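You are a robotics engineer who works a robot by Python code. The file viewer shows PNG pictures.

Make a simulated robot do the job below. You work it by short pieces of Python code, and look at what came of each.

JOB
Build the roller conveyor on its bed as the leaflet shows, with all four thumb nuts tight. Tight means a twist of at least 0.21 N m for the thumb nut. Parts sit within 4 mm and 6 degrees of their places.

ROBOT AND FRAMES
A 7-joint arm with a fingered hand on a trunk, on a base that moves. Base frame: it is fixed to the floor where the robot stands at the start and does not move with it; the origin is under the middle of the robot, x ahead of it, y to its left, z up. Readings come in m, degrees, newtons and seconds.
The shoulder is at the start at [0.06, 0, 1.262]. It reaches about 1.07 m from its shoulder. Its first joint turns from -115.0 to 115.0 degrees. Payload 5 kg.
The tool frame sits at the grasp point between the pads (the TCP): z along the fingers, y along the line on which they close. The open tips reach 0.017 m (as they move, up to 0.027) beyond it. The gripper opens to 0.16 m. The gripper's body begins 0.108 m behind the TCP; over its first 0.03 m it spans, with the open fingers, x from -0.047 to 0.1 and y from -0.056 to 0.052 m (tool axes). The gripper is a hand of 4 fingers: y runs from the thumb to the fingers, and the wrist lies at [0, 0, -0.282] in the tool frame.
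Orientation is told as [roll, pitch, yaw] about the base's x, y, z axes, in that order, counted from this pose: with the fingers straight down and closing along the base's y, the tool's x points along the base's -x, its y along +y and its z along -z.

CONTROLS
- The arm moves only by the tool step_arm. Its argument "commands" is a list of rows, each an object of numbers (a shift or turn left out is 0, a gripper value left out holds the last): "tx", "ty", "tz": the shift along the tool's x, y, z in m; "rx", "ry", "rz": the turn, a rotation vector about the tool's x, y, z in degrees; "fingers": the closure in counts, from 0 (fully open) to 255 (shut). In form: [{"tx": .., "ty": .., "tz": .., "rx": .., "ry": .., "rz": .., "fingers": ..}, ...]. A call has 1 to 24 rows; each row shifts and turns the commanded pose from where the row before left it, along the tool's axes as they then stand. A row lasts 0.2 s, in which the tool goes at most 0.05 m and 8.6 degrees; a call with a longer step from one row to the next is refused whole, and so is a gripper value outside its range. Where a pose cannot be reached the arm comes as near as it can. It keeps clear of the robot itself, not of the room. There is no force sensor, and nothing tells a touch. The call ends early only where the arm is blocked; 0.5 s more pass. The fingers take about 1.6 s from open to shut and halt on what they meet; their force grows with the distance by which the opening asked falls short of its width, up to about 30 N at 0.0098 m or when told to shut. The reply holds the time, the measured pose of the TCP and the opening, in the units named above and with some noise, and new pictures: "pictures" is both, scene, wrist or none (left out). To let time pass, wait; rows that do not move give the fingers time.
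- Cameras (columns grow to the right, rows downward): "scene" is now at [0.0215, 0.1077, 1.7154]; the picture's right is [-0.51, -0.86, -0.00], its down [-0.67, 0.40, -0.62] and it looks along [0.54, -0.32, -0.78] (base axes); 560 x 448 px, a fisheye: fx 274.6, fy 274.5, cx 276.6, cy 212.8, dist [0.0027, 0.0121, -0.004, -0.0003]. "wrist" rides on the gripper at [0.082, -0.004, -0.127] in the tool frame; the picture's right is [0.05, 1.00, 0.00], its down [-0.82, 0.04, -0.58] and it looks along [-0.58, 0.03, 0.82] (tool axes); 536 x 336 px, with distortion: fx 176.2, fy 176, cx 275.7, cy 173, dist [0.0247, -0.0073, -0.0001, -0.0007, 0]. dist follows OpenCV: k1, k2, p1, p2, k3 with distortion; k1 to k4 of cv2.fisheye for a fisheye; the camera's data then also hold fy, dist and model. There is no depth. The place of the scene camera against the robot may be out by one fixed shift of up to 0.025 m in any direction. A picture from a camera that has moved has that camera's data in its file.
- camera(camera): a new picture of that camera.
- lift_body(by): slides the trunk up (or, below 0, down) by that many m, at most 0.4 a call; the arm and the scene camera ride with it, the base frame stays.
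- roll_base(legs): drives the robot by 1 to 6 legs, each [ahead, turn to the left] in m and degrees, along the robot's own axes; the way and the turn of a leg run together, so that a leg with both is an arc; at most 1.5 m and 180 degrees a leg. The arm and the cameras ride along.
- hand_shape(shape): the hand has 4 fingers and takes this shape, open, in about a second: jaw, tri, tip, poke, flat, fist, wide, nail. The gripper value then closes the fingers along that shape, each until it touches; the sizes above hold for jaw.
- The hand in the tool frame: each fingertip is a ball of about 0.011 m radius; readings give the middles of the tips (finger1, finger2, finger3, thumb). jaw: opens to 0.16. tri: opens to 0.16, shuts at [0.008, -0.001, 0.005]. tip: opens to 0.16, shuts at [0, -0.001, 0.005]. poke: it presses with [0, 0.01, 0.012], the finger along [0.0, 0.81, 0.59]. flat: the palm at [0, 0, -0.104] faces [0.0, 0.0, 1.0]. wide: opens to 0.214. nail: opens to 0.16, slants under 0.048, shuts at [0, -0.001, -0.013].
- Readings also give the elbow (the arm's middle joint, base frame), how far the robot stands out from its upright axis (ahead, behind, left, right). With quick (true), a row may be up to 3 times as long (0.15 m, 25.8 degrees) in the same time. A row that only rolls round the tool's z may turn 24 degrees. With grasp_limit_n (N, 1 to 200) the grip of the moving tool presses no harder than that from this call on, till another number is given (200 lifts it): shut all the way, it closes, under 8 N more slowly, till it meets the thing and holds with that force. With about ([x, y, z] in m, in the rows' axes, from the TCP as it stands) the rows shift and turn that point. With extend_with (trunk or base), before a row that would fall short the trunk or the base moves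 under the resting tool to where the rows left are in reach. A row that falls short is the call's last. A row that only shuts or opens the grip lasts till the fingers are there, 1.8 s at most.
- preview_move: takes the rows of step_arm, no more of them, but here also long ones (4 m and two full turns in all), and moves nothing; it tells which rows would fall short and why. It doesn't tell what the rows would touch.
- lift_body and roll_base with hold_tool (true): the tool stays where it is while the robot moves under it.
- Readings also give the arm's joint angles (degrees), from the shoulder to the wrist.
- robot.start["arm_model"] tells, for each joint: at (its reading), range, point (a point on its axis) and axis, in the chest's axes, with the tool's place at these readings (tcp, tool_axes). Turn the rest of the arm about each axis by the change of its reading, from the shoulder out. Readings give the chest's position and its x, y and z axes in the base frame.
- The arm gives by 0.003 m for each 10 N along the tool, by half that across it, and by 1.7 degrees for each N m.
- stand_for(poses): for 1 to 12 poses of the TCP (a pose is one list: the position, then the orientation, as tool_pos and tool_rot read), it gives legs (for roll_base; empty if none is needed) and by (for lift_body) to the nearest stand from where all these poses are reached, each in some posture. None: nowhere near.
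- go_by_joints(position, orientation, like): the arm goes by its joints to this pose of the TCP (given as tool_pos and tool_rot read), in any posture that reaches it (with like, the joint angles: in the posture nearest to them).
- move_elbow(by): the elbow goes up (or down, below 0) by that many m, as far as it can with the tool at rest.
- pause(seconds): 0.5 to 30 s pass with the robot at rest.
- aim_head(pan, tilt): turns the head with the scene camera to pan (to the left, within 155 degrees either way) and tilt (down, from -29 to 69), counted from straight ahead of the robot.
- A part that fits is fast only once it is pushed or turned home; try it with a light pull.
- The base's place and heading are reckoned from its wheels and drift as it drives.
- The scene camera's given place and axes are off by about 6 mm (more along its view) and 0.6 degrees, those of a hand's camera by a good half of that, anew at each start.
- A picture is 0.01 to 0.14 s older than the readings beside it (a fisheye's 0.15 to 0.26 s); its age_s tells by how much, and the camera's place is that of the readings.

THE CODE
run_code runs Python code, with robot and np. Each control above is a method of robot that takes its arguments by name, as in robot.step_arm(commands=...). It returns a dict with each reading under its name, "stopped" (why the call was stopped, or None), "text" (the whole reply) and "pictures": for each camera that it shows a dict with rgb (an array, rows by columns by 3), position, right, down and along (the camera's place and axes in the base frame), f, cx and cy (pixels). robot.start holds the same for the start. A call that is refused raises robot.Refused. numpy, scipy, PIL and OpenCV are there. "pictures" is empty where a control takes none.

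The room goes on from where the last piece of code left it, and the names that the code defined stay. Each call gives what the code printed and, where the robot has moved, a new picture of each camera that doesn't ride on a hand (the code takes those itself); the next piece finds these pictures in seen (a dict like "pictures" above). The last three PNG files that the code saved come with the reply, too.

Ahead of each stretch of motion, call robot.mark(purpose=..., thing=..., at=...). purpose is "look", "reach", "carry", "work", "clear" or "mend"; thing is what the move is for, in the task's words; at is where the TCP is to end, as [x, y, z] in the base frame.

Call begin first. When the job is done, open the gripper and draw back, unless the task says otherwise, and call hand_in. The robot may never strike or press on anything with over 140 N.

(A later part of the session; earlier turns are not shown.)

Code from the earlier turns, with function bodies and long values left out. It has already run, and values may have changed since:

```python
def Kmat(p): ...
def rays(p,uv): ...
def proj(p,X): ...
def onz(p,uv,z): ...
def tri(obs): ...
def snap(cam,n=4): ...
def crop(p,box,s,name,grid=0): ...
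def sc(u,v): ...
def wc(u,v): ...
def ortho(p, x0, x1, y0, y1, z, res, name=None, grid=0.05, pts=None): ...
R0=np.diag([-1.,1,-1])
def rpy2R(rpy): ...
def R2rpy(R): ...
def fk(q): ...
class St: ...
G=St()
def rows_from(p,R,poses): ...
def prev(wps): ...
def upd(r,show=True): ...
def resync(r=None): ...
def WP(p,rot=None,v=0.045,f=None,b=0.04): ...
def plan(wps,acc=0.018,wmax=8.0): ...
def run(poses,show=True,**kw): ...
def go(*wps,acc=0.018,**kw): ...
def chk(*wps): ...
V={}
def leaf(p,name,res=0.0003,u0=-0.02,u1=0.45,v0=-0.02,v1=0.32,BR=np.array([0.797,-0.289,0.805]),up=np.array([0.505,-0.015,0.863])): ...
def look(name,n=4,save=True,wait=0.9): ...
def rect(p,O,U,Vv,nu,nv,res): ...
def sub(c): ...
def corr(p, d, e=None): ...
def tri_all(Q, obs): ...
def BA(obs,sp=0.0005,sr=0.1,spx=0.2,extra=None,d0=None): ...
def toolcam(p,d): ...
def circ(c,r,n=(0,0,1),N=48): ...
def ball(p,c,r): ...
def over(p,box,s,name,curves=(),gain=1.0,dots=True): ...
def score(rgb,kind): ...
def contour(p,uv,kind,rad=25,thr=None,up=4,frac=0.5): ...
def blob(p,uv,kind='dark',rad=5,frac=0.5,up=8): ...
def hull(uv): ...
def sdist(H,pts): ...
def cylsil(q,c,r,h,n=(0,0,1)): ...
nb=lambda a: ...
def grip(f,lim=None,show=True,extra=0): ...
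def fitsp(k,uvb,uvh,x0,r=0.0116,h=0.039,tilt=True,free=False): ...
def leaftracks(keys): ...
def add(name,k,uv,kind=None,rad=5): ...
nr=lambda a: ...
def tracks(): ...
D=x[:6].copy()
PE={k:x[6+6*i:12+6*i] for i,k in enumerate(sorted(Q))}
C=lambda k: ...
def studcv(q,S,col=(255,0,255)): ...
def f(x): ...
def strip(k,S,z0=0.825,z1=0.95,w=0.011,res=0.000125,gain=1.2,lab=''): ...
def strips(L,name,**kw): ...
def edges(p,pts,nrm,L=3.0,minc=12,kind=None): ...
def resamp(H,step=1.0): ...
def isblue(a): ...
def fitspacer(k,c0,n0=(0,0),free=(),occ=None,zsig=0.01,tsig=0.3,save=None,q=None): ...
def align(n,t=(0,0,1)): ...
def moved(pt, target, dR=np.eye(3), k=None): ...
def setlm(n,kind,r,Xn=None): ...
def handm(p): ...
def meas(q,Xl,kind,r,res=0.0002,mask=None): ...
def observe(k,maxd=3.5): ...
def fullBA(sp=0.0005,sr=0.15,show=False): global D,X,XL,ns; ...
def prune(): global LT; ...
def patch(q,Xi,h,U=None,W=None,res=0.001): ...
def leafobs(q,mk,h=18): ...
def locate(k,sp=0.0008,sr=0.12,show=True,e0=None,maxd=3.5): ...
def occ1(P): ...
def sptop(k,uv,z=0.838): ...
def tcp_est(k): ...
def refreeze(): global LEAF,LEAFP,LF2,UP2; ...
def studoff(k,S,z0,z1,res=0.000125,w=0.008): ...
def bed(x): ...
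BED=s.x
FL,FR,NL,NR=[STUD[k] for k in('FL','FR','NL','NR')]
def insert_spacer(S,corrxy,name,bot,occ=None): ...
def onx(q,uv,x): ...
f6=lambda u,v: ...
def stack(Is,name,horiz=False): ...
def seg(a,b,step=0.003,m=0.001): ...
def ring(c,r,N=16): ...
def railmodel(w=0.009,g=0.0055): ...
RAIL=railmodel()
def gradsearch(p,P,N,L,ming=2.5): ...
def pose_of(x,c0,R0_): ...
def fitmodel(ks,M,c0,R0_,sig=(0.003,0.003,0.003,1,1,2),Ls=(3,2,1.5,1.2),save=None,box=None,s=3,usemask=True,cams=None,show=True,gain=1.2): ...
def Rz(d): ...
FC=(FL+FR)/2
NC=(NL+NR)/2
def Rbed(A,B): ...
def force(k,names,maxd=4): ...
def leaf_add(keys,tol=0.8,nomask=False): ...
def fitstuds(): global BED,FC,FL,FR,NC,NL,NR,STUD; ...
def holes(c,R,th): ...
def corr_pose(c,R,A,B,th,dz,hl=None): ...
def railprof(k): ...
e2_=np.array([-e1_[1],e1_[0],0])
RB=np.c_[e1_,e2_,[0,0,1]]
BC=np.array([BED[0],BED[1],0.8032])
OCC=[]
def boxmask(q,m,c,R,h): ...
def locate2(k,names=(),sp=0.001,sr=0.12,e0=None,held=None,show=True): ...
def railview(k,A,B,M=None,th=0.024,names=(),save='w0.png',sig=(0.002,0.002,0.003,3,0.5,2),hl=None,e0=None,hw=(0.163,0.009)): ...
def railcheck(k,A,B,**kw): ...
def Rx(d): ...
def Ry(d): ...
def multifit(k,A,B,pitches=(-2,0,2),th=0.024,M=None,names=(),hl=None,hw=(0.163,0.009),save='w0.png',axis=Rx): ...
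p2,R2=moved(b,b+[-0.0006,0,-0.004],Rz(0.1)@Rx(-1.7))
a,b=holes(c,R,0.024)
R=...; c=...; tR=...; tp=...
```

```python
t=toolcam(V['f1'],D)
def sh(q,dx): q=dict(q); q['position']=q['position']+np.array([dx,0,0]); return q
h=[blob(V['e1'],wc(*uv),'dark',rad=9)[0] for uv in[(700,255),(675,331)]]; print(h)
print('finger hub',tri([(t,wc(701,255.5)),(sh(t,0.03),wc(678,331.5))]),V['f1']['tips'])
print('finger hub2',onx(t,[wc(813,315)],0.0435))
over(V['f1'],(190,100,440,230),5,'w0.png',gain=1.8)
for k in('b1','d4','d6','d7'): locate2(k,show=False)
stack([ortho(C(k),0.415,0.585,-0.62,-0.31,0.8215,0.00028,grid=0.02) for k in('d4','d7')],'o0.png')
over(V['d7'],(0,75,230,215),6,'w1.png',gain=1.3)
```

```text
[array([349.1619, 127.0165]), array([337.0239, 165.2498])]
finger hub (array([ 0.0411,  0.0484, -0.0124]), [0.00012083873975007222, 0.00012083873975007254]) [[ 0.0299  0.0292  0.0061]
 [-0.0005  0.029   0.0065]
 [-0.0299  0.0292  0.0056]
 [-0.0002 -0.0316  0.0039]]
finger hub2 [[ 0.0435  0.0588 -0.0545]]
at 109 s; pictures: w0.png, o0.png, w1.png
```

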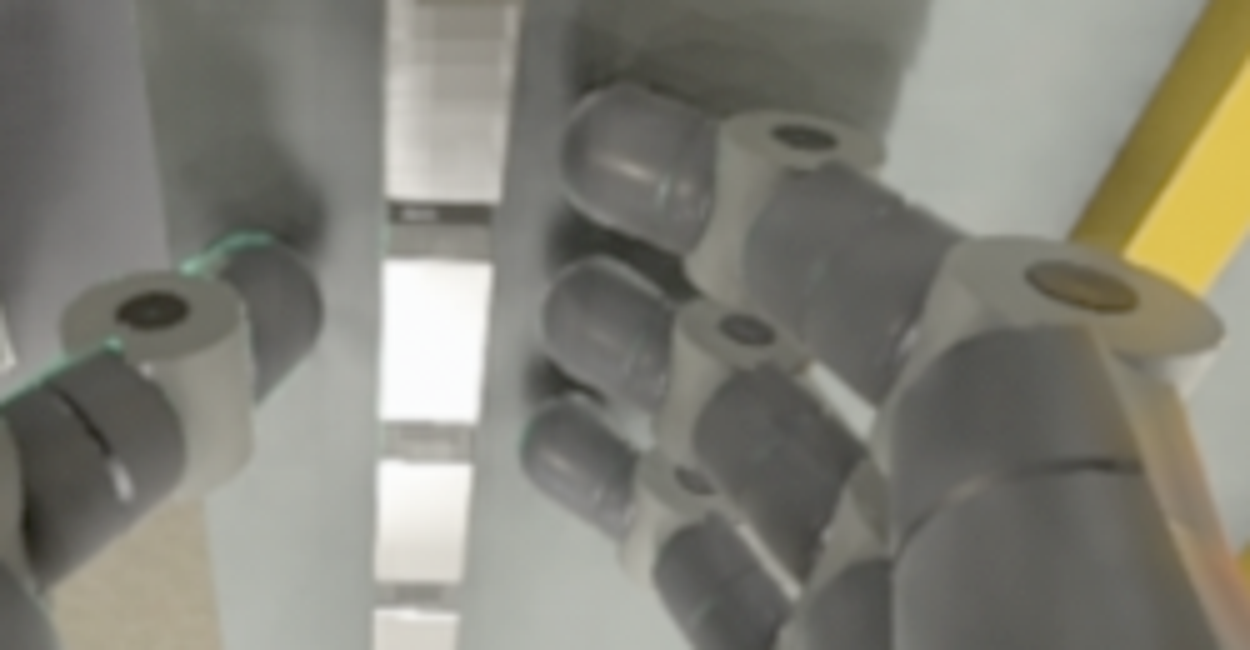

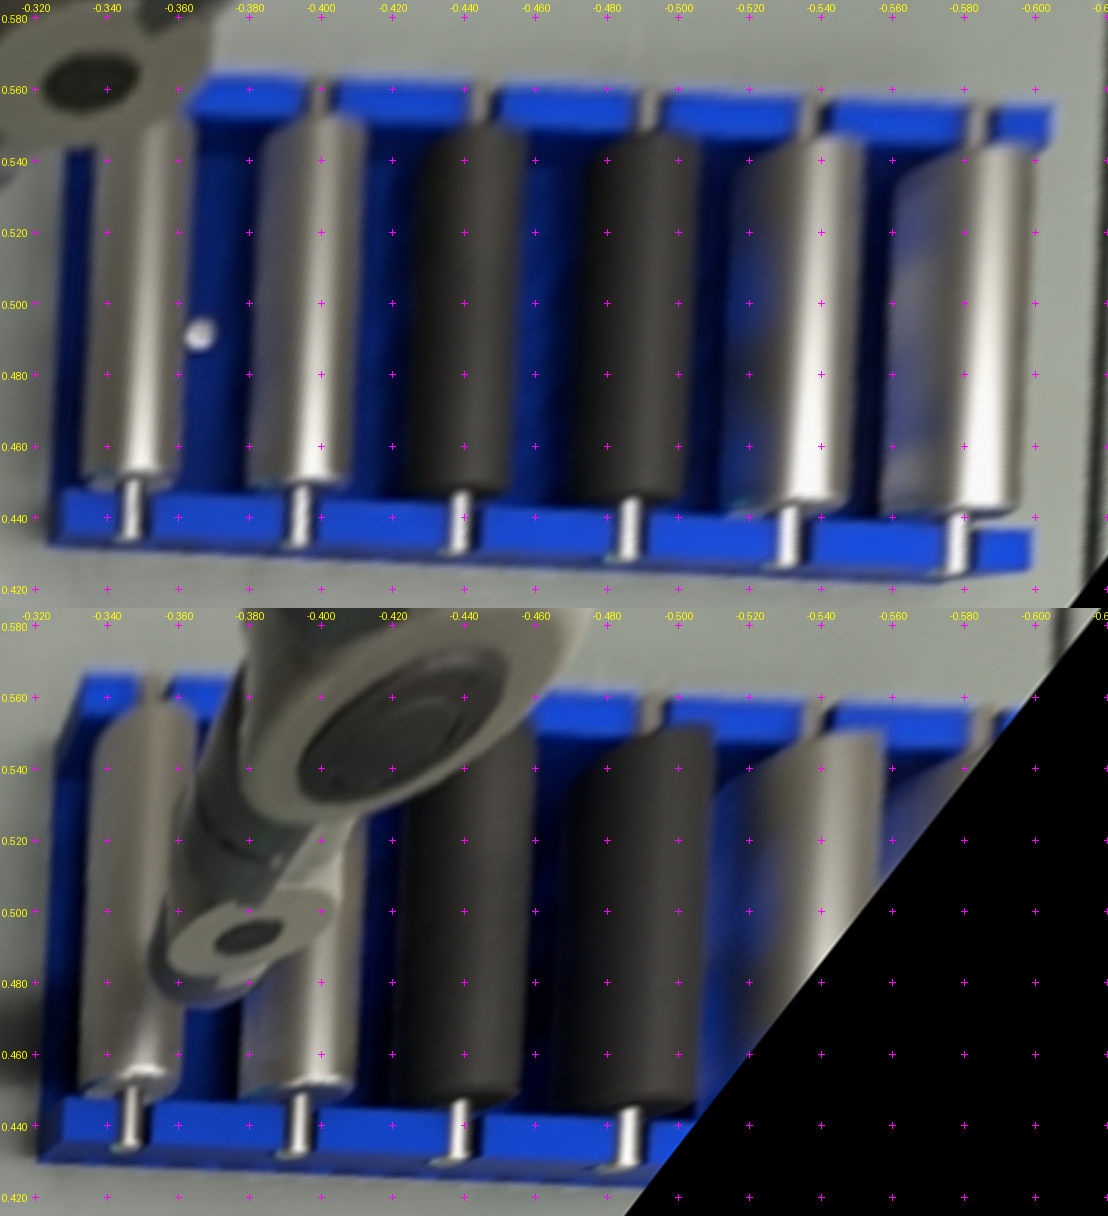

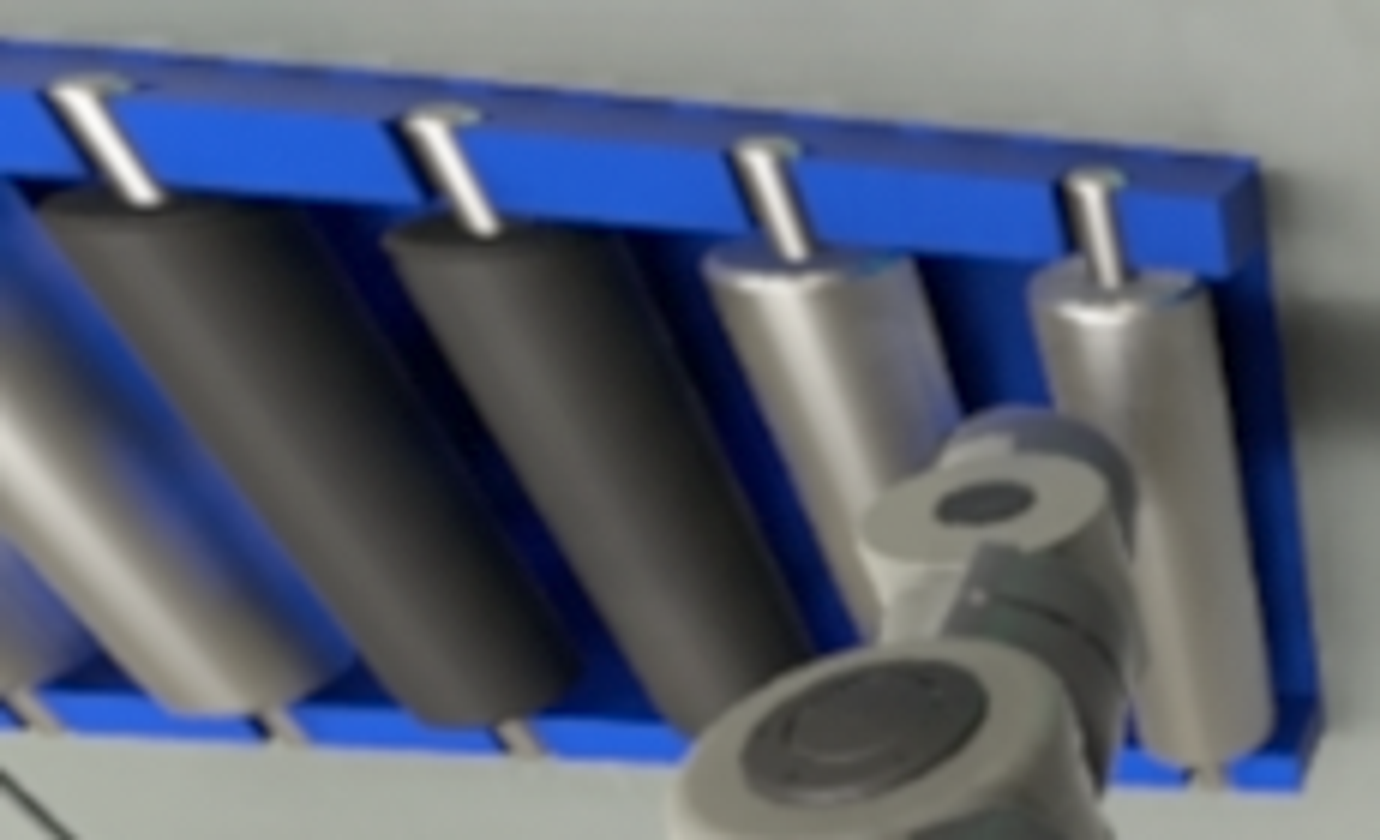

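```python
robot.mark(purpose='clear',thing='notched rail',at=[0.475,-0.12,0.98])
grip(200,show=False)
OCC.append((np.r_[NC[:2],0.8855],Rbed(NL,NR),np.array([0.163,0.009,0.012])))
RT=[np.array([x,y,0.8195]) for x,y in[(0.499,-0.3495),(0.497,-0.3966),(0.495,-0.4414),(0.493,-0.4885),(0.491,-0.5333),(0.489,-0.5802)]]
YB=np.degrees(BED[2]); RY=rpy2R([0,0,YB])
robot.mark(purpose='reach',thing='black roller',at=[RT[2][0],RT[2][1],0.836])
W=[WP([0.478,-0.118,0.985],b=0.03),WP([RT[2][0],RT[2][1]+0.04,0.985],RY,f=219,b=0.04),WP([RT[2][0],RT[2][1],0.90],b=0.01),WP([RT[2][0],RT[2][1],0.868],v=0.02)]
go(*W)
p=look('g1',6,wait=0.5); locate2('g1'); r=upd(robot.pause(seconds=0.5))
```

```text
t 114.9 pos [0.4952, -0.4431, 0.869] rot [-0.3, -0.1, -2.4] open 0.0236 stop None
  q [62.5, 50.0, 16.8, 106.7, -37.1, 31.8, -121.1] base [0.0943, -0.0506, -0.1] chest [0.093, -0.0536, 1.2631]
  tips [[0.03, 0.0219, 0.0062], [0.0002, 0.0217, 0.0058], [-0.0296, 0.0225, 0.0066], [0.0003, -0.0237, 0.0033]]
  rows 19 meas-cmd mm [ 0.2 -1.7  1. ] deg [-0.3  -0.09 -0.  ]
g1 located [] 0 edges 24 mm [-0.59  0.02  0.03] deg [0.   0.02 0.03] res [] 0.0
t 115.4 pos [0.4952, -0.443, 0.8692] rot [-0.3, -0.1, -2.4] open 0.0236 stop None
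  q [62.5, 49.9, 16.8, 106.7, -37.1, 31.8, -121.1] base [0.0943, -0.0506, -0.1] chest [0.093, -0.0536, 1.263]
  tips [[0.03, 0.0219, 0.0062], [0.0002, 0.0217, 0.0058], [-0.0296, 0.0225, 0.0066], [0.0003, -0.0237, 0.0033]]
at 115 s; pictures: scene, w_g1.png
```

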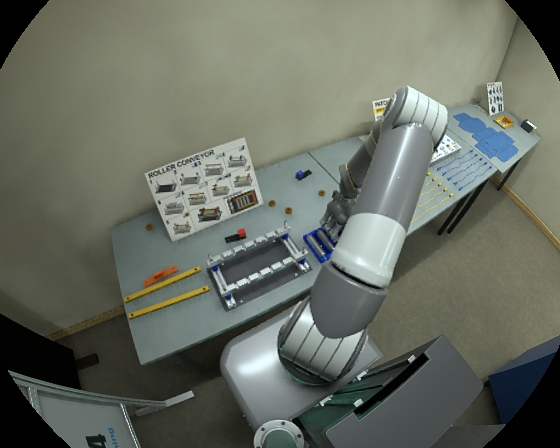

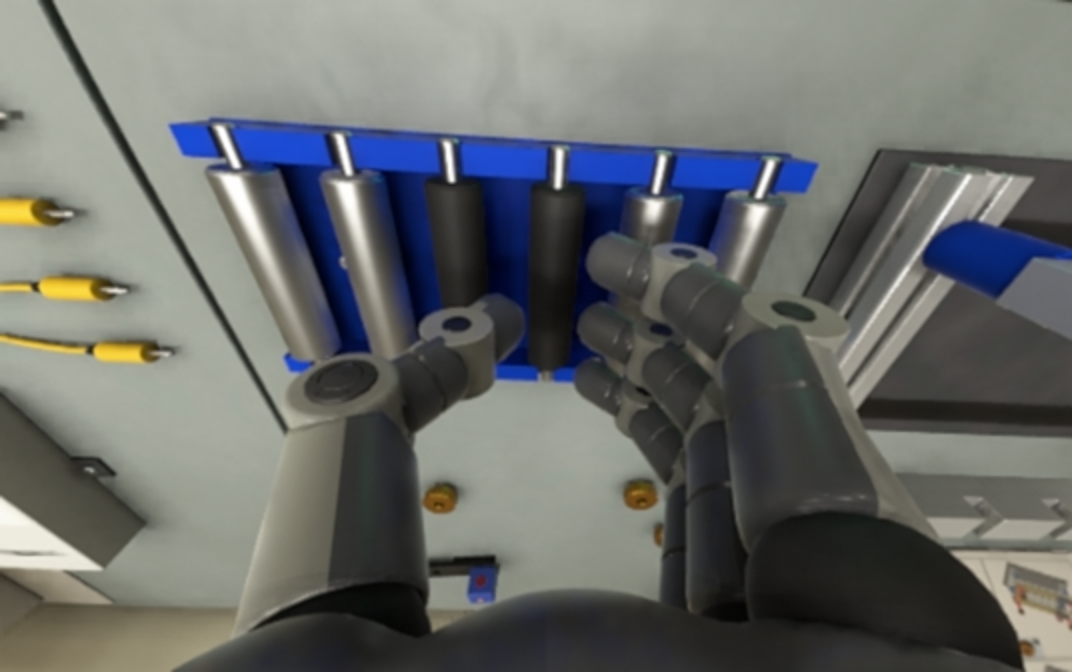

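```python
RD=dict(r=0.013,hl=0.05,ra=0.0035,ha=0.066)
def rollmodel(q,c,R,parts='all'):
    cam=R.T@(q['position']-c); r,hl,ra,ha=RD['r'],RD['hl'],RD['ra'],RD['ha']; d=np.hypot(cam[1],cam[2]); ph=np.arctan2(cam[2],cam[1]); M=[]
    for s in(-1,1):
        a=ph+s*np.arccos(r/d); M.append(seg((-hl,r*np.cos(a),r*np.sin(a)),(hl,r*np.cos(a),r*np.sin(a)),0.003,0.004))
    for s in(-1,1):
        t=ph+np.linspace(-1.1,1.1,11); M.append(np.c_[np.full(11,s*hl),r*np.cos(t),r*np.sin(t),np.zeros(11),-np.sin(t),np.cos(t)])
    return np.concatenate(M)
def axlecv(q,c,R): return [(proj(q,circ(c+s*RD['ha']*R[:,0],RD['ra'],R[:,0],N=16)),(255,255,0)) for s in(-1,1)]
def fitroll(ks,c,R,sig=(0.003,0.003,0.001,0.01,0.3,1.5),Ls=(3,2,1.2),show=True,save=None,box=None,s=6):
    for it in range(1):
        c2,R2=fitmodel(ks[0],rollmodel(C(ks[0]),c,R),c,R,sig=sig,Ls=Ls,show=show,save=save,box=box,s=s,gain=1.5)
    return c2,R2
locate2('g1',names=['nB','nC'])
q=C('g1'); cv=[]
for i in range(6):
    cv.append((proj(q,RT[i]+rollmodel(q,RT[i],RB)[:,:3]@RB.T),(255,0,0))); cv+=axlecv(q,RT[i],RB)
over(V['g1'],(80,50,420,200),4,'w0.png',cv,gain=1.4)
q=C('d7'); cv=[]
for i in range(5):
    cv.append((proj(q,RT[i]+rollmodel(q,RT[i],RB)[:,:3]@RB.T),(255,0,0))); cv+=axlecv(q,RT[i],RB)
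over(V['d7'],(0,75,230,215),6,'w1.png',cv,gain=1.4)
```

```text
g1 located ['nB', 'nC'] 0 edges 24 mm [-0.55  0.22  0.01] deg [0.01 0.02 0.05] res [0.04 0.03] 0.03
at 115 s; pictures: w0.png, w1.png
```

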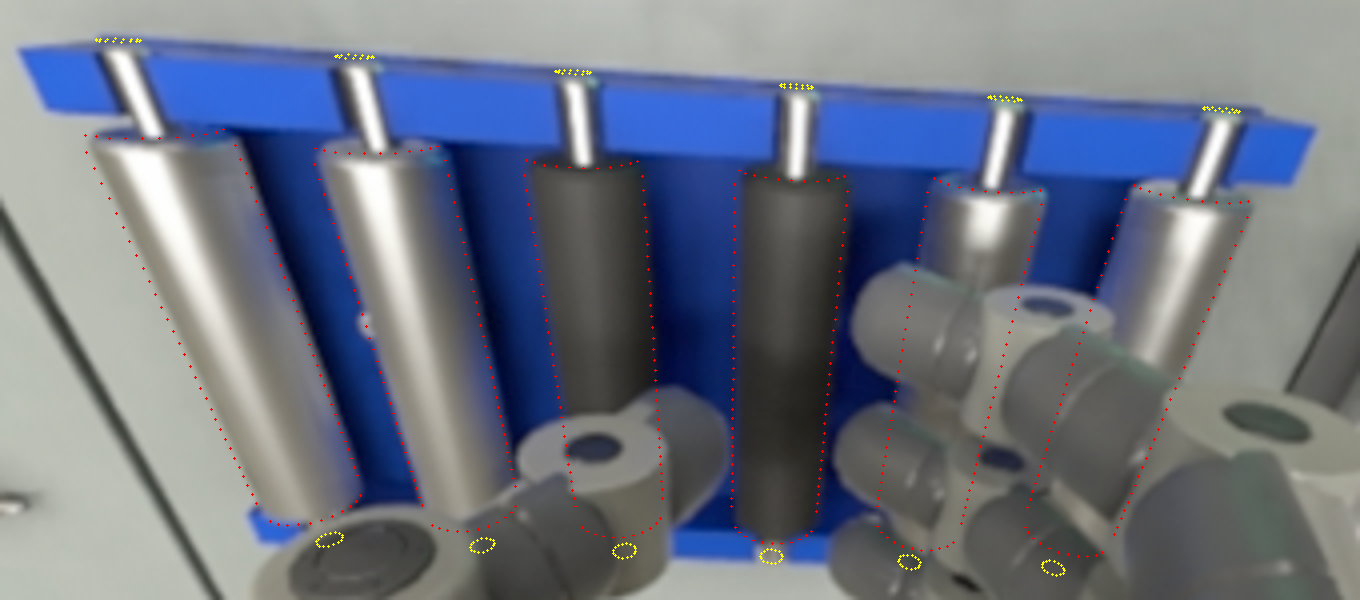

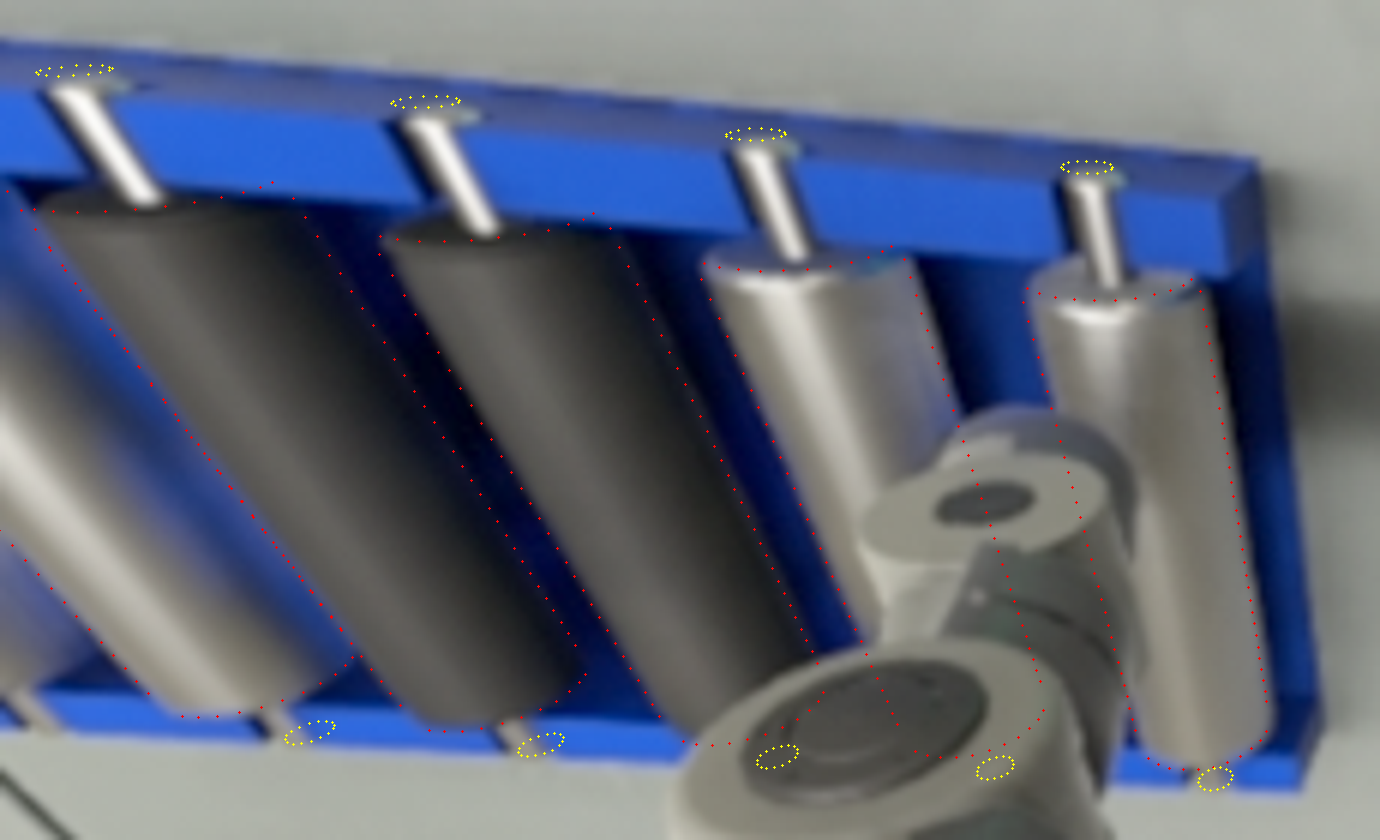

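```python
RD=dict(r=0.0129,hl=0.049,ra=0.0037,ha=0.065)
for i in range(6): RT[i]=RT[i]+[0.0008,0,-0.0008]
c,R=fitroll(['g1'],RT[2],RB,sig=(0.002,0.003,0.0003,0.01,0.1,1)); tp,tR=tcp_est('g1'); print('in tool',tR.T@(c-tp))
go(WP(G.p+(c-tp)+[0,-0.0003,0.0155],v=0.012))
p=look('g2',3,save=False,wait=0.2); locate2('g2',names=['nB','nC']); tp,tR=tcp_est('g2')
c,R=fitroll(['g2'],c,R,sig=(0.002,0.003,0.0003,0.01,0.1,1)); print('in tool',tR.T@(c-tp))
grip(255,15); r=upd(robot.pause(seconds=0.8))
p=look('g3',3,save=False,wait=0.2); PE['g3']=PE['g2'].copy(); tp,tR=tcp_est('g3')
c,R=fitroll(['g3'],c,R,sig=(0.002,0.003,0.002,0.01,0.5,1),save='w0.png',box=(190,70,400,230)); print('in tool',tR.T@(c-tp))
```

```text
['g1'] c [ 0.4966 -0.4404  0.8186] dmm [ 0.77  1.   -0.08] ddeg [ 0.    0.01 -0.22] sd [0.32 0.16 0.28] [0.01 0.1  0.26] n 59 med px 0.13
in tool [-0.0025  0.0015  0.0493]
t 116.6 pos [0.4973, -0.4428, 0.8346] rot [-0.2, -0.1, -2.4] open 0.0232 stop None
  q [60.9, 54.2, 15.1, 104.7, -37.7, 29.0, -119.0] base [0.0943, -0.0506, -0.1] chest [0.0929, -0.0537, 1.2631]
  tips [[0.03, 0.0219, 0.0062], [0.0002, 0.0217, 0.0058], [-0.0296, 0.0225, 0.0066], [0.0003, -0.0237, 0.0033]]
  rows 4 meas-cmd mm [-0.3 -2.4  0.4] deg [-0.2  -0.09 -0.  ]
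g2 located [] 0 edges 9 mm [-0.45  0.02 -0.58] deg [-0.06  0.05  0.05] res [] 0.0
['g2'] c [ 0.4953 -0.4394  0.8188] dmm [-1.25  0.95  0.2 ] ddeg [-0.   -0.03  0.06] sd [0.3  0.15 0.27] [0.01 0.1  0.24] n 53 med px 0.14
in tool [0.0016 0.001  0.0161]
t 117.6 pos [0.4979, -0.4409, 0.8356] rot [-0.3, -0.1, -2.4] open 0.0179 stop None
  q [60.8, 54.2, 15.0, 104.8, -37.7, 28.8, -118.9] base [0.0943, -0.0506, -0.1] chest [0.093, -0.0537, 1.263]
  tips [[0.0301, 0.0191, 0.006], [0.0005, 0.019, 0.0057], [-0.0294, 0.0186, 0.0062], [0.0001, -0.0198, 0.0037]]
t 118.4 pos [0.4979, -0.4409, 0.8357] rot [-0.3, -0.1, -2.4] open 0.0179 stop None
  q [60.8, 54.2, 15.0, 104.8, -37.7, 28.8, -118.8] base [0.0943, -0.0506, -0.1] chest [0.093, -0.0537, 1.263]
  tips [[0.0301, 0.0191, 0.006], [0.0005, 0.019, 0.0057], [-0.0294, 0.0186, 0.0062], [0.0001, -0.0198, 0.0037]]
['g3'] c [ 0.4943 -0.4395  0.8189] dmm [-1.06 -0.04  0.09] ddeg [-0.   -0.15  0.09] sd [0.4  0.18 0.71] [0.01 0.45 0.26] n 43 med px 0.09
in tool [0.0022 0.0005 0.0147]
at 118 s; pictures: scene, w0.png
```

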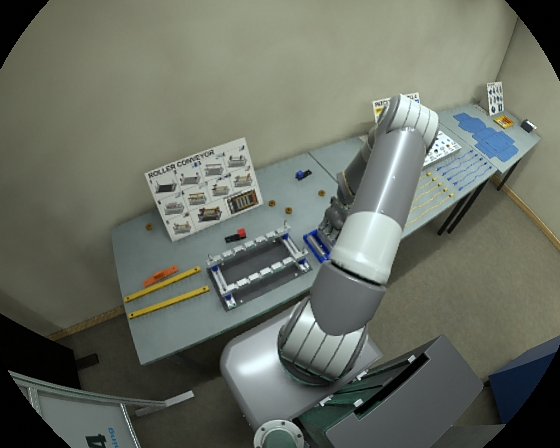

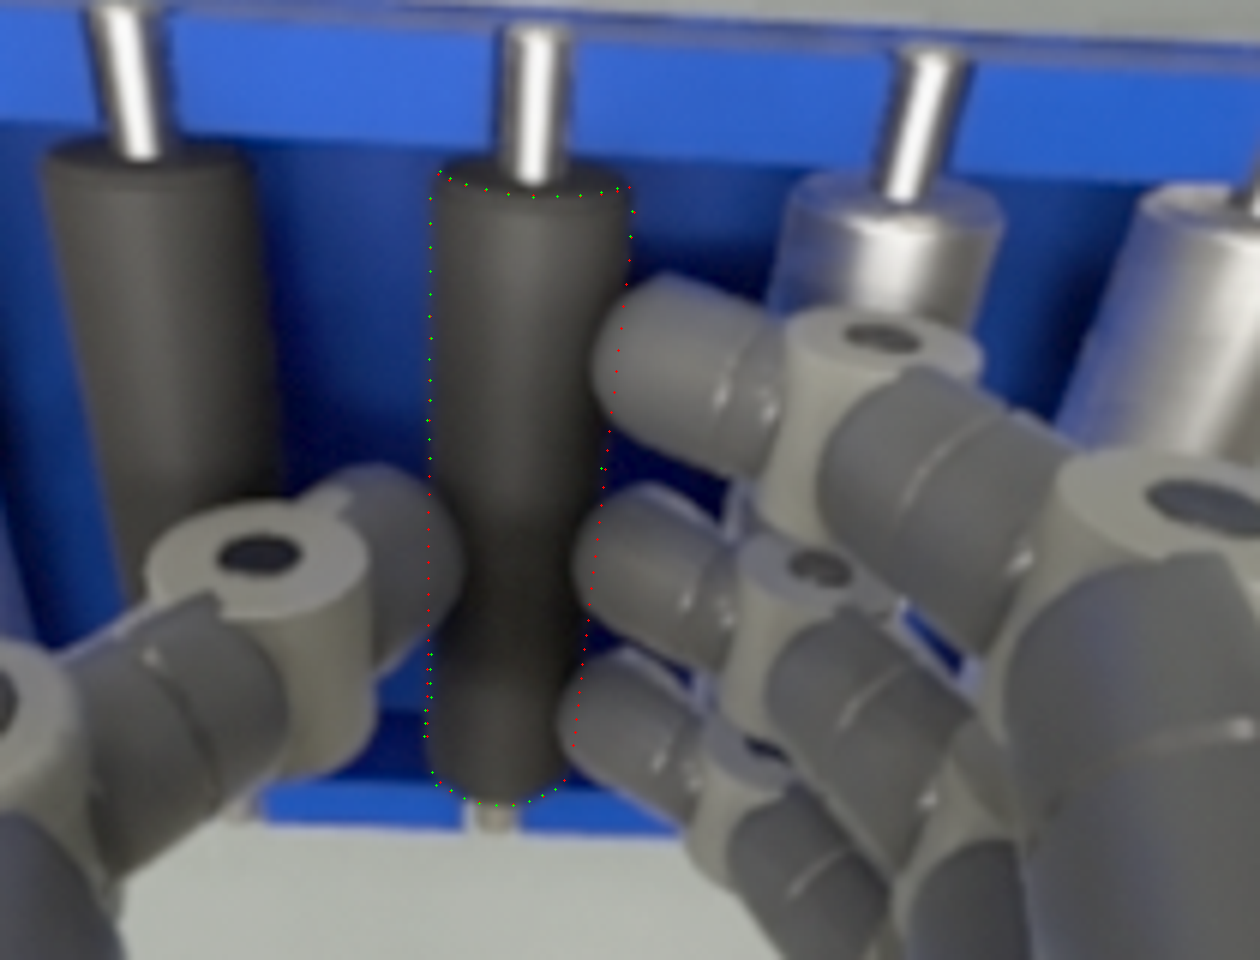

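```python
robot.mark(purpose='carry',thing='black roller',at=[0.54,-0.011,0.91])
go(WP(G.p+[0,0,0.025],v=0.008))
p=look('g4',3,save=False,wait=0.3); locate2('g4',names=['nB','nC']); tp,tR=tcp_est('g4')
c,R=fitroll(['g4'],c+[0,0,0.024],R,sig=(0.002,0.003,0.004,0.01,2,1),save='w0.png',box=(190,70,400,230)); print('in tool',tR.T@(c-tp))
```

```text
t 119.7 pos [0.4966, -0.4408, 0.8602] rot [-0.1, 0.0, -2.5] open 0.0179 stop None
  q [61.8, 51.0, 16.4, 106.2, -37.3, 31.0, -120.2] base [0.0943, -0.0506, -0.1] chest [0.0931, -0.0538, 1.263]
  tips [[0.0301, 0.0191, 0.006], [0.0005, 0.019, 0.0057], [-0.0294, 0.0186, 0.0062], [0.0001, -0.0198, 0.0037]]
  rows 4 meas-cmd mm [-1.  -0.4  1. ] deg [-0.1  0.  -0.1]
g4 located ['nB'] 0 edges 19 mm [-1.16  0.36  1.2 ] deg [ 0.15 -0.01  0.03] res [0.06] 0.06
['g4'] c [ 0.4938 -0.4399  0.8446] dmm [-0.44 -0.46  1.69] ddeg [-0.   -1.31  0.17] sd [0.66 0.14 1.2 ] [0.01 0.92 0.19] n 41 med px 0.06
in tool [0.0032 0.0007 0.0149]
at 120 s; pictures: scene, w0.png
```

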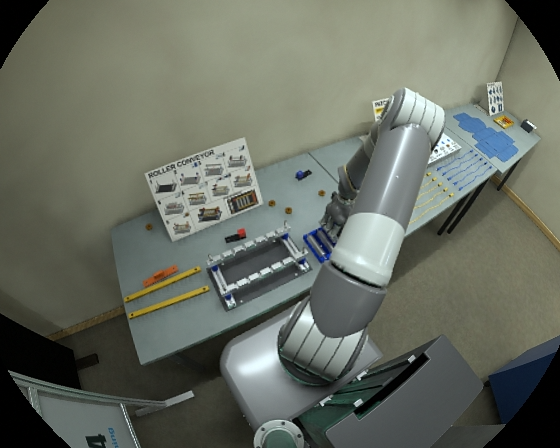

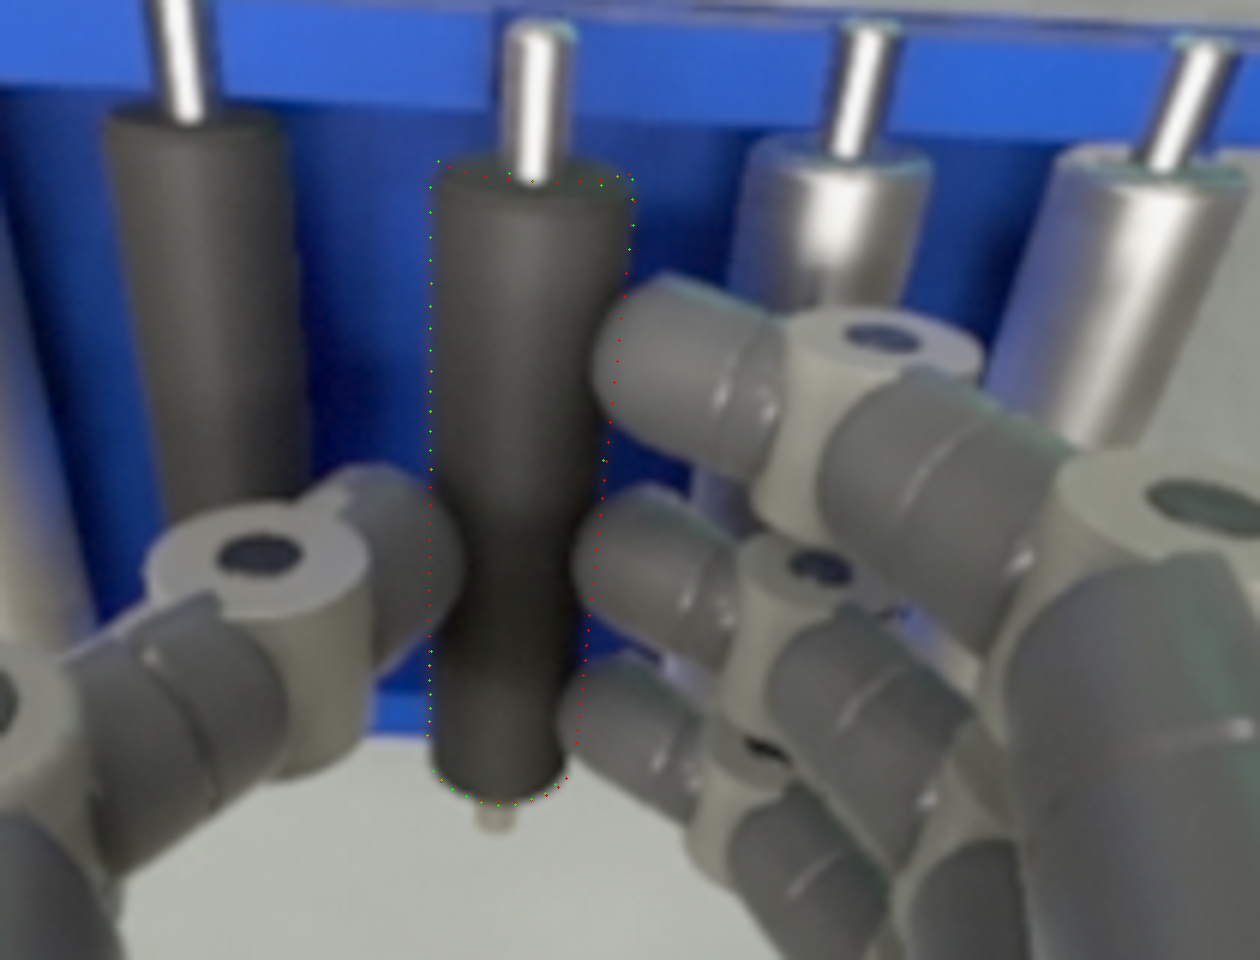

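```python
def rollmodel(q,c,R):
    cam=R.T@(q['position']-c); r,hl,ra,ha=RD['r'],RD['hl'],RD['ra'],RD['ha']; d=np.hypot(cam[1],cam[2]); ph=np.arctan2(cam[2],cam[1]); M=[]
    for s in(-1,1):
        a=ph+s*np.arccos(r/d); M.append(seg((-hl,r*np.cos(a),r*np.sin(a)),(hl,r*np.cos(a),r*np.sin(a)),0.003,0.004))
    t=ph+np.linspace(-1.1,1.1,11); M.append(np.c_[np.full(11,hl),r*np.cos(t),r*np.sin(t),np.zeros(11),-np.sin(t),np.cos(t)])
    t=ph+np.pi+np.linspace(-0.6,0.6,7); M.append(np.c_[np.full(7,-ha),ra*np.cos(t),ra*np.sin(t),np.zeros(7),-np.sin(t),np.cos(t)])
    return np.concatenate(M)
c,R=fitroll(['g4'],tp+tR@np.array([0.002,0.0007,0.0155]),tR@np.diag([-1,1,-1.]),sig=(0.002,0.003,0.001,0.01,0.5,1)); IN=(tR.T@(c-tp),tR.T@R); print(IN[0])
ZS=0.893
SL=[np.array([*(BC+s*e2_)[:2],ZS]) for s in(0.105,0.063,0.021,-0.021,-0.063,-0.105)]
def carry_roll(c,R,T,dz=0.014,first=None):
    yaw=np.degrees(BED[2]-np.arctan2(R[1,0],R[0,0])); p2,R2=moved(c,T+[0,0,dz],Rz(yaw))
    W=[WP(G.p+[0,0,0.02],v=0.012,b=0.01)] if first else []
    go(*W,WP([G.p[0]+0.005,G.p[1],0.985],b=0.045),WP([p2[0],min(p2[1],max(p2[1]-0.03,-0.215)),0.985],R2,b=0.03),WP(p2+[0,0,0.022],b=0.01,v=0.03),WP(p2,v=0.012),acc=0.014)
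def rollcheck(k,T,names=(),save='w0.png'):
    look(k,3,save=False,wait=0.3); PE[k]=np.zeros(6); tp,tR=tcp_est(k)
    locate2(k,names,held=(tp+tR@IN[0],tR@IN[1],np.array([0.065,0.013,0.013]))); tp,tR=tcp_est(k)
    c,R=fitroll([k],tp+tR@IN[0],tR@IN[1],sig=(0.001,0.002,0.001,0.01,0.5,1),Ls=(2,1.2))
    print('true-cmd',np.round((tp-G.p)*1e3,1),'near',np.round(RB.T@(c-0.061*R[:,0]-T)*1e3,1),'far',np.round(RB.T@(c+0.061*R[:,0]-T)*1e3,1))
    if save:
        q=C(k); cv=[(proj(q,c+rollmodel(q,c,R)[:,:3]@R.T),(255,0,0))]
        for Cc in(FC,NC): cv.append((proj(q,np.r_[Cc[:2],0.8975]+RAIL[:,:3]@Rbed(FL,FR).T),(0,255,0)))
        over(V[k],(150,60,430,250),5,save,cv,gain=1.3)
    return c,R,tp,tR
carry_roll(c,R,SL[0])
c,R,tp,tR=rollcheck('g5',SL[0])
```

```text
['g4'] c [ 0.495  -0.44    0.8443] dmm [ 0.   -0.07  0.28] ddeg [-0.   -0.12  0.09] sd [0.17 0.12 0.47] [0.01 0.46 0.19] n 38 med px 0.09
[0.002  0.0006 0.0152]
t 123.5 pos [0.5412, -0.0114, 0.9218] rot [-0.2, 0.0, -2.4] open 0.0122 stop None
  q [10.1, 33.7, 17.7, 131.1, -37.3, 22.2, -58.2] base [0.0943, -0.0506, -0.1] chest [0.0929, -0.0535, 1.2631]
  tips [[0.0297, 0.0116, 0.0035], [0.0006, 0.0131, 0.0047], [-0.0302, 0.011, 0.0039], [0.0008, -0.0076, -0.0011]]
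  rows 17 meas-cmd mm [-0.4 -0.2 -0. ] deg [-0.2   0.01  0.04]
g5 located ['sFR', 'sNR', 'sNL', 'y2L'] 13 edges 81 mm [-0.56 -0.77 -0.66] deg [ 0.04 -0.1   0.02] res [0.09 0.09 0.3  0.16] 0.12
['g5'] c [ 0.539  -0.0091  0.9064] dmm [-0.43  1.13  0.12] ddeg [ 0.    0.08 -0.07] sd [0.18 0.21 0.88] [0.01 0.49 0.37] n 29 med px 0.09
true-cmd [-0.2  0.3 -0.3] near [-61.1   1.7  13.4] far [60.9  1.6 13.4]
at 124 s; pictures: scene, w0.png
```

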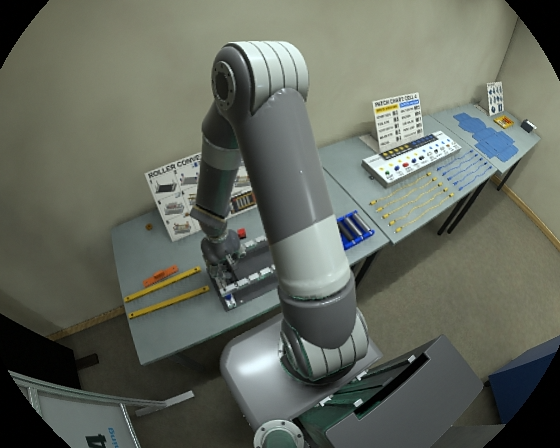

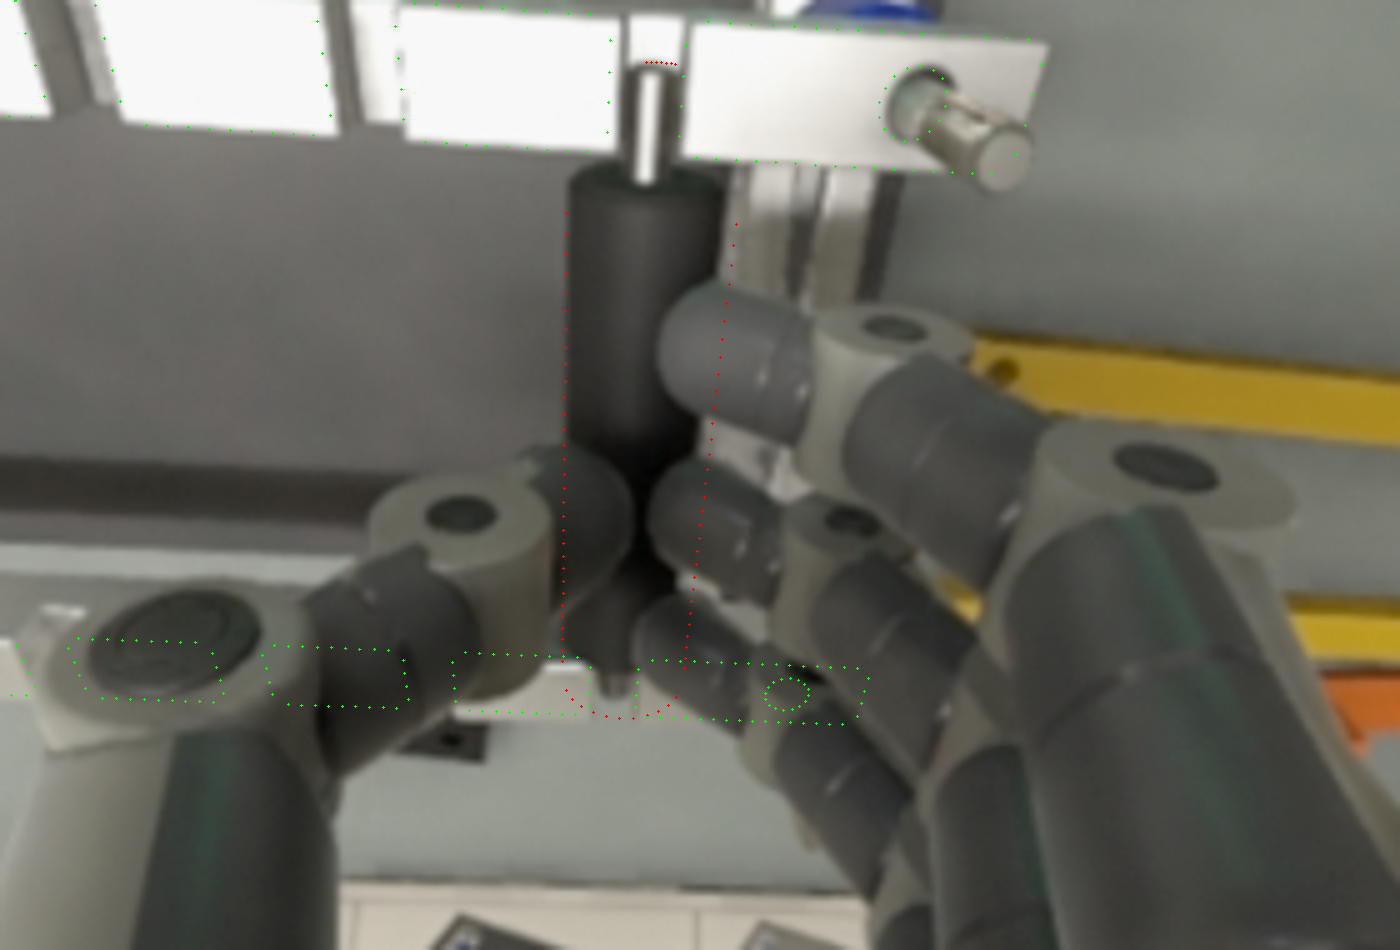

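```python
c,R=fitroll(['g5'],SL[0],RB,sig=(0.003,0.003,0.003,0.01,1,1.5),save='w0.png',box=(230,55,340,220),s=7); print(RB.T@(c-SL[0])*1e3)
S=snap('scene',8); over(S,(195,215,315,315),10,'s0.png',gain=1.2)
```

```text
['g5'] c [ 0.5402 -0.01    0.8926] dmm [ 1.14  0.81 -0.36] ddeg [ 0.    0.96 -0.18] sd [0.2  0.23 1.04] [0.01 0.84 0.41] n 30 med px 0.08
[ 1.1026  0.855  -0.3598]
at 124 s; pictures: w0.png, s0.png
```

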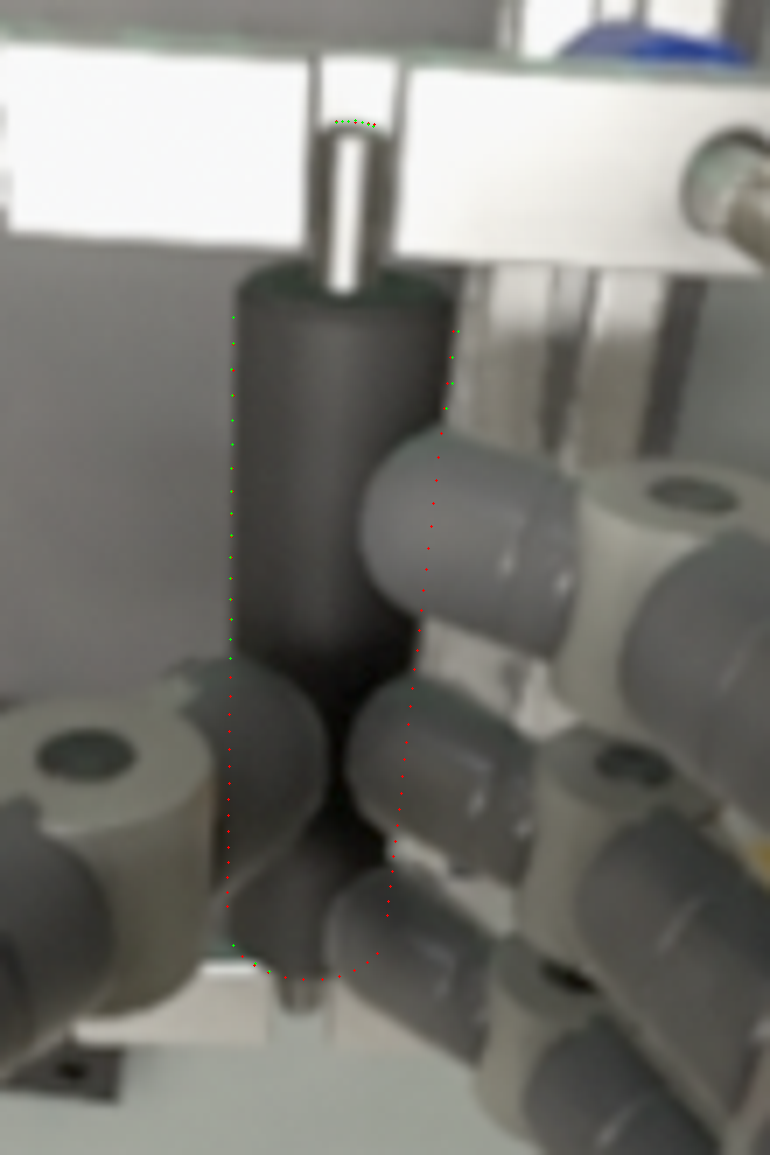

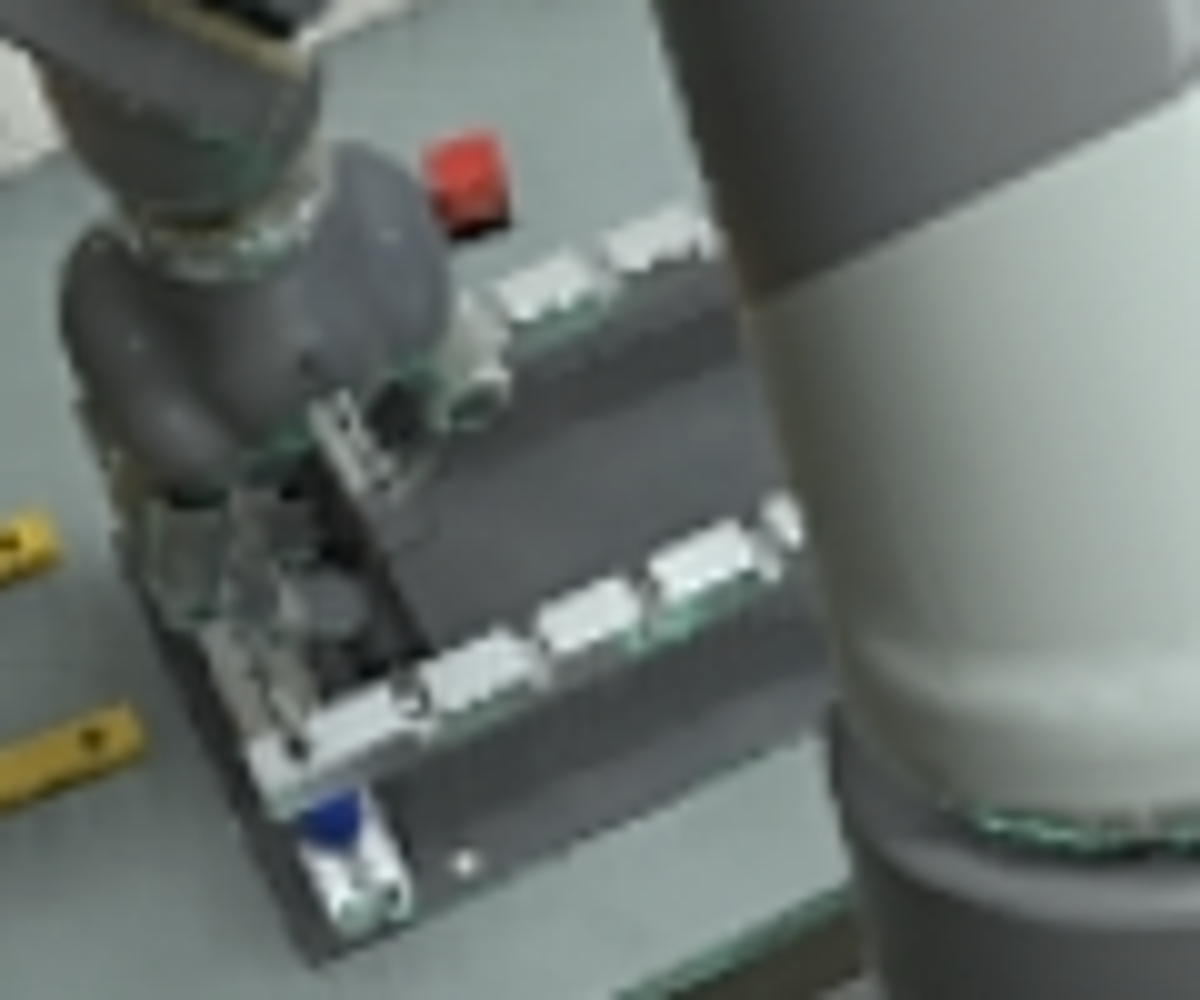

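```python
OCC.append((c.copy(),R.copy(),np.array([0.05,0.013,0.013])))
robot.mark(purpose='clear',thing='black roller',at=[0.54,-0.02,0.98])
def roll_pose(c,tilt,off):
    return c+RB@np.array([0,off[0],off[1]]), RB@Rx(tilt)@R0
pg,Rg=roll_pose(RT[3]+[0,0.0005,0],-10,(0.0035,0.0064))
robot.mark(purpose='reach',thing='black roller',at=pg.tolist())
go(WP([G.p[0],G.p[1],0.985],f=240,b=0.035),WP([pg[0],pg[1]+0.06,0.985],Rg,f=212,b=0.06),WP(pg+[0,0,0.06],b=0.01),WP(pg+[0,0,0.028],v=0.02))
def rollhover(k,c0,names=('nB','nC'),save='w0.png'):
    look(k,3,save=False,wait=0.4); locate2(k,names); tp,tR=tcp_est(k)
    c,R=fitroll([k],c0,RB,sig=(0.002,0.003,0.0003,0.01,0.1,1),save=save,box=(190,60,400,220)); print('in tool',tR.T@(c-tp),'tips',G.last['fingertips'])
    return c,R,tp,tR
c,R,tp,tR=rollhover('h1',RT[3])
```

```text
t 127.6 pos [0.4946, -0.4857, 0.8547] rot [-10.1, 0.2, -2.5] open 0.0262 stop None
  q [53.7, 51.0, 6.7, 106.1, -44.4, 22.8, -106.9] base [0.0943, -0.0506, -0.1] chest [0.0931, -0.0536, 1.2631]
  tips [[0.03, 0.0239, 0.0059], [-0.0005, 0.0242, 0.0062], [-0.0302, 0.0245, 0.0062], [0.0002, -0.0264, 0.004]]
  rows 17 meas-cmd mm [ 0.7 -1.2  1.6] deg [-0.09  0.2  -0.1 ]
h1 located [] 0 edges 0 mm [0. 0. 0.] deg [0. 0. 0.] res [] 0.0
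['h1'] c [ 0.493  -0.4875  0.8187] dmm [-0.76  1.03  0.04] ddeg [-0.  -0.   0.2] sd [0.14 0.14 0.3 ] [0.01 0.1  0.24] n 56 med px 0.08
in tool [0.002  0.0035 0.0352] tips [[0.03, 0.0239, 0.0059], [-0.0005, 0.0242, 0.0062], [-0.0302, 0.0245, 0.0062], [0.0002, -0.0264, 0.004]]
at 128 s; pictures: scene, w0.png
```

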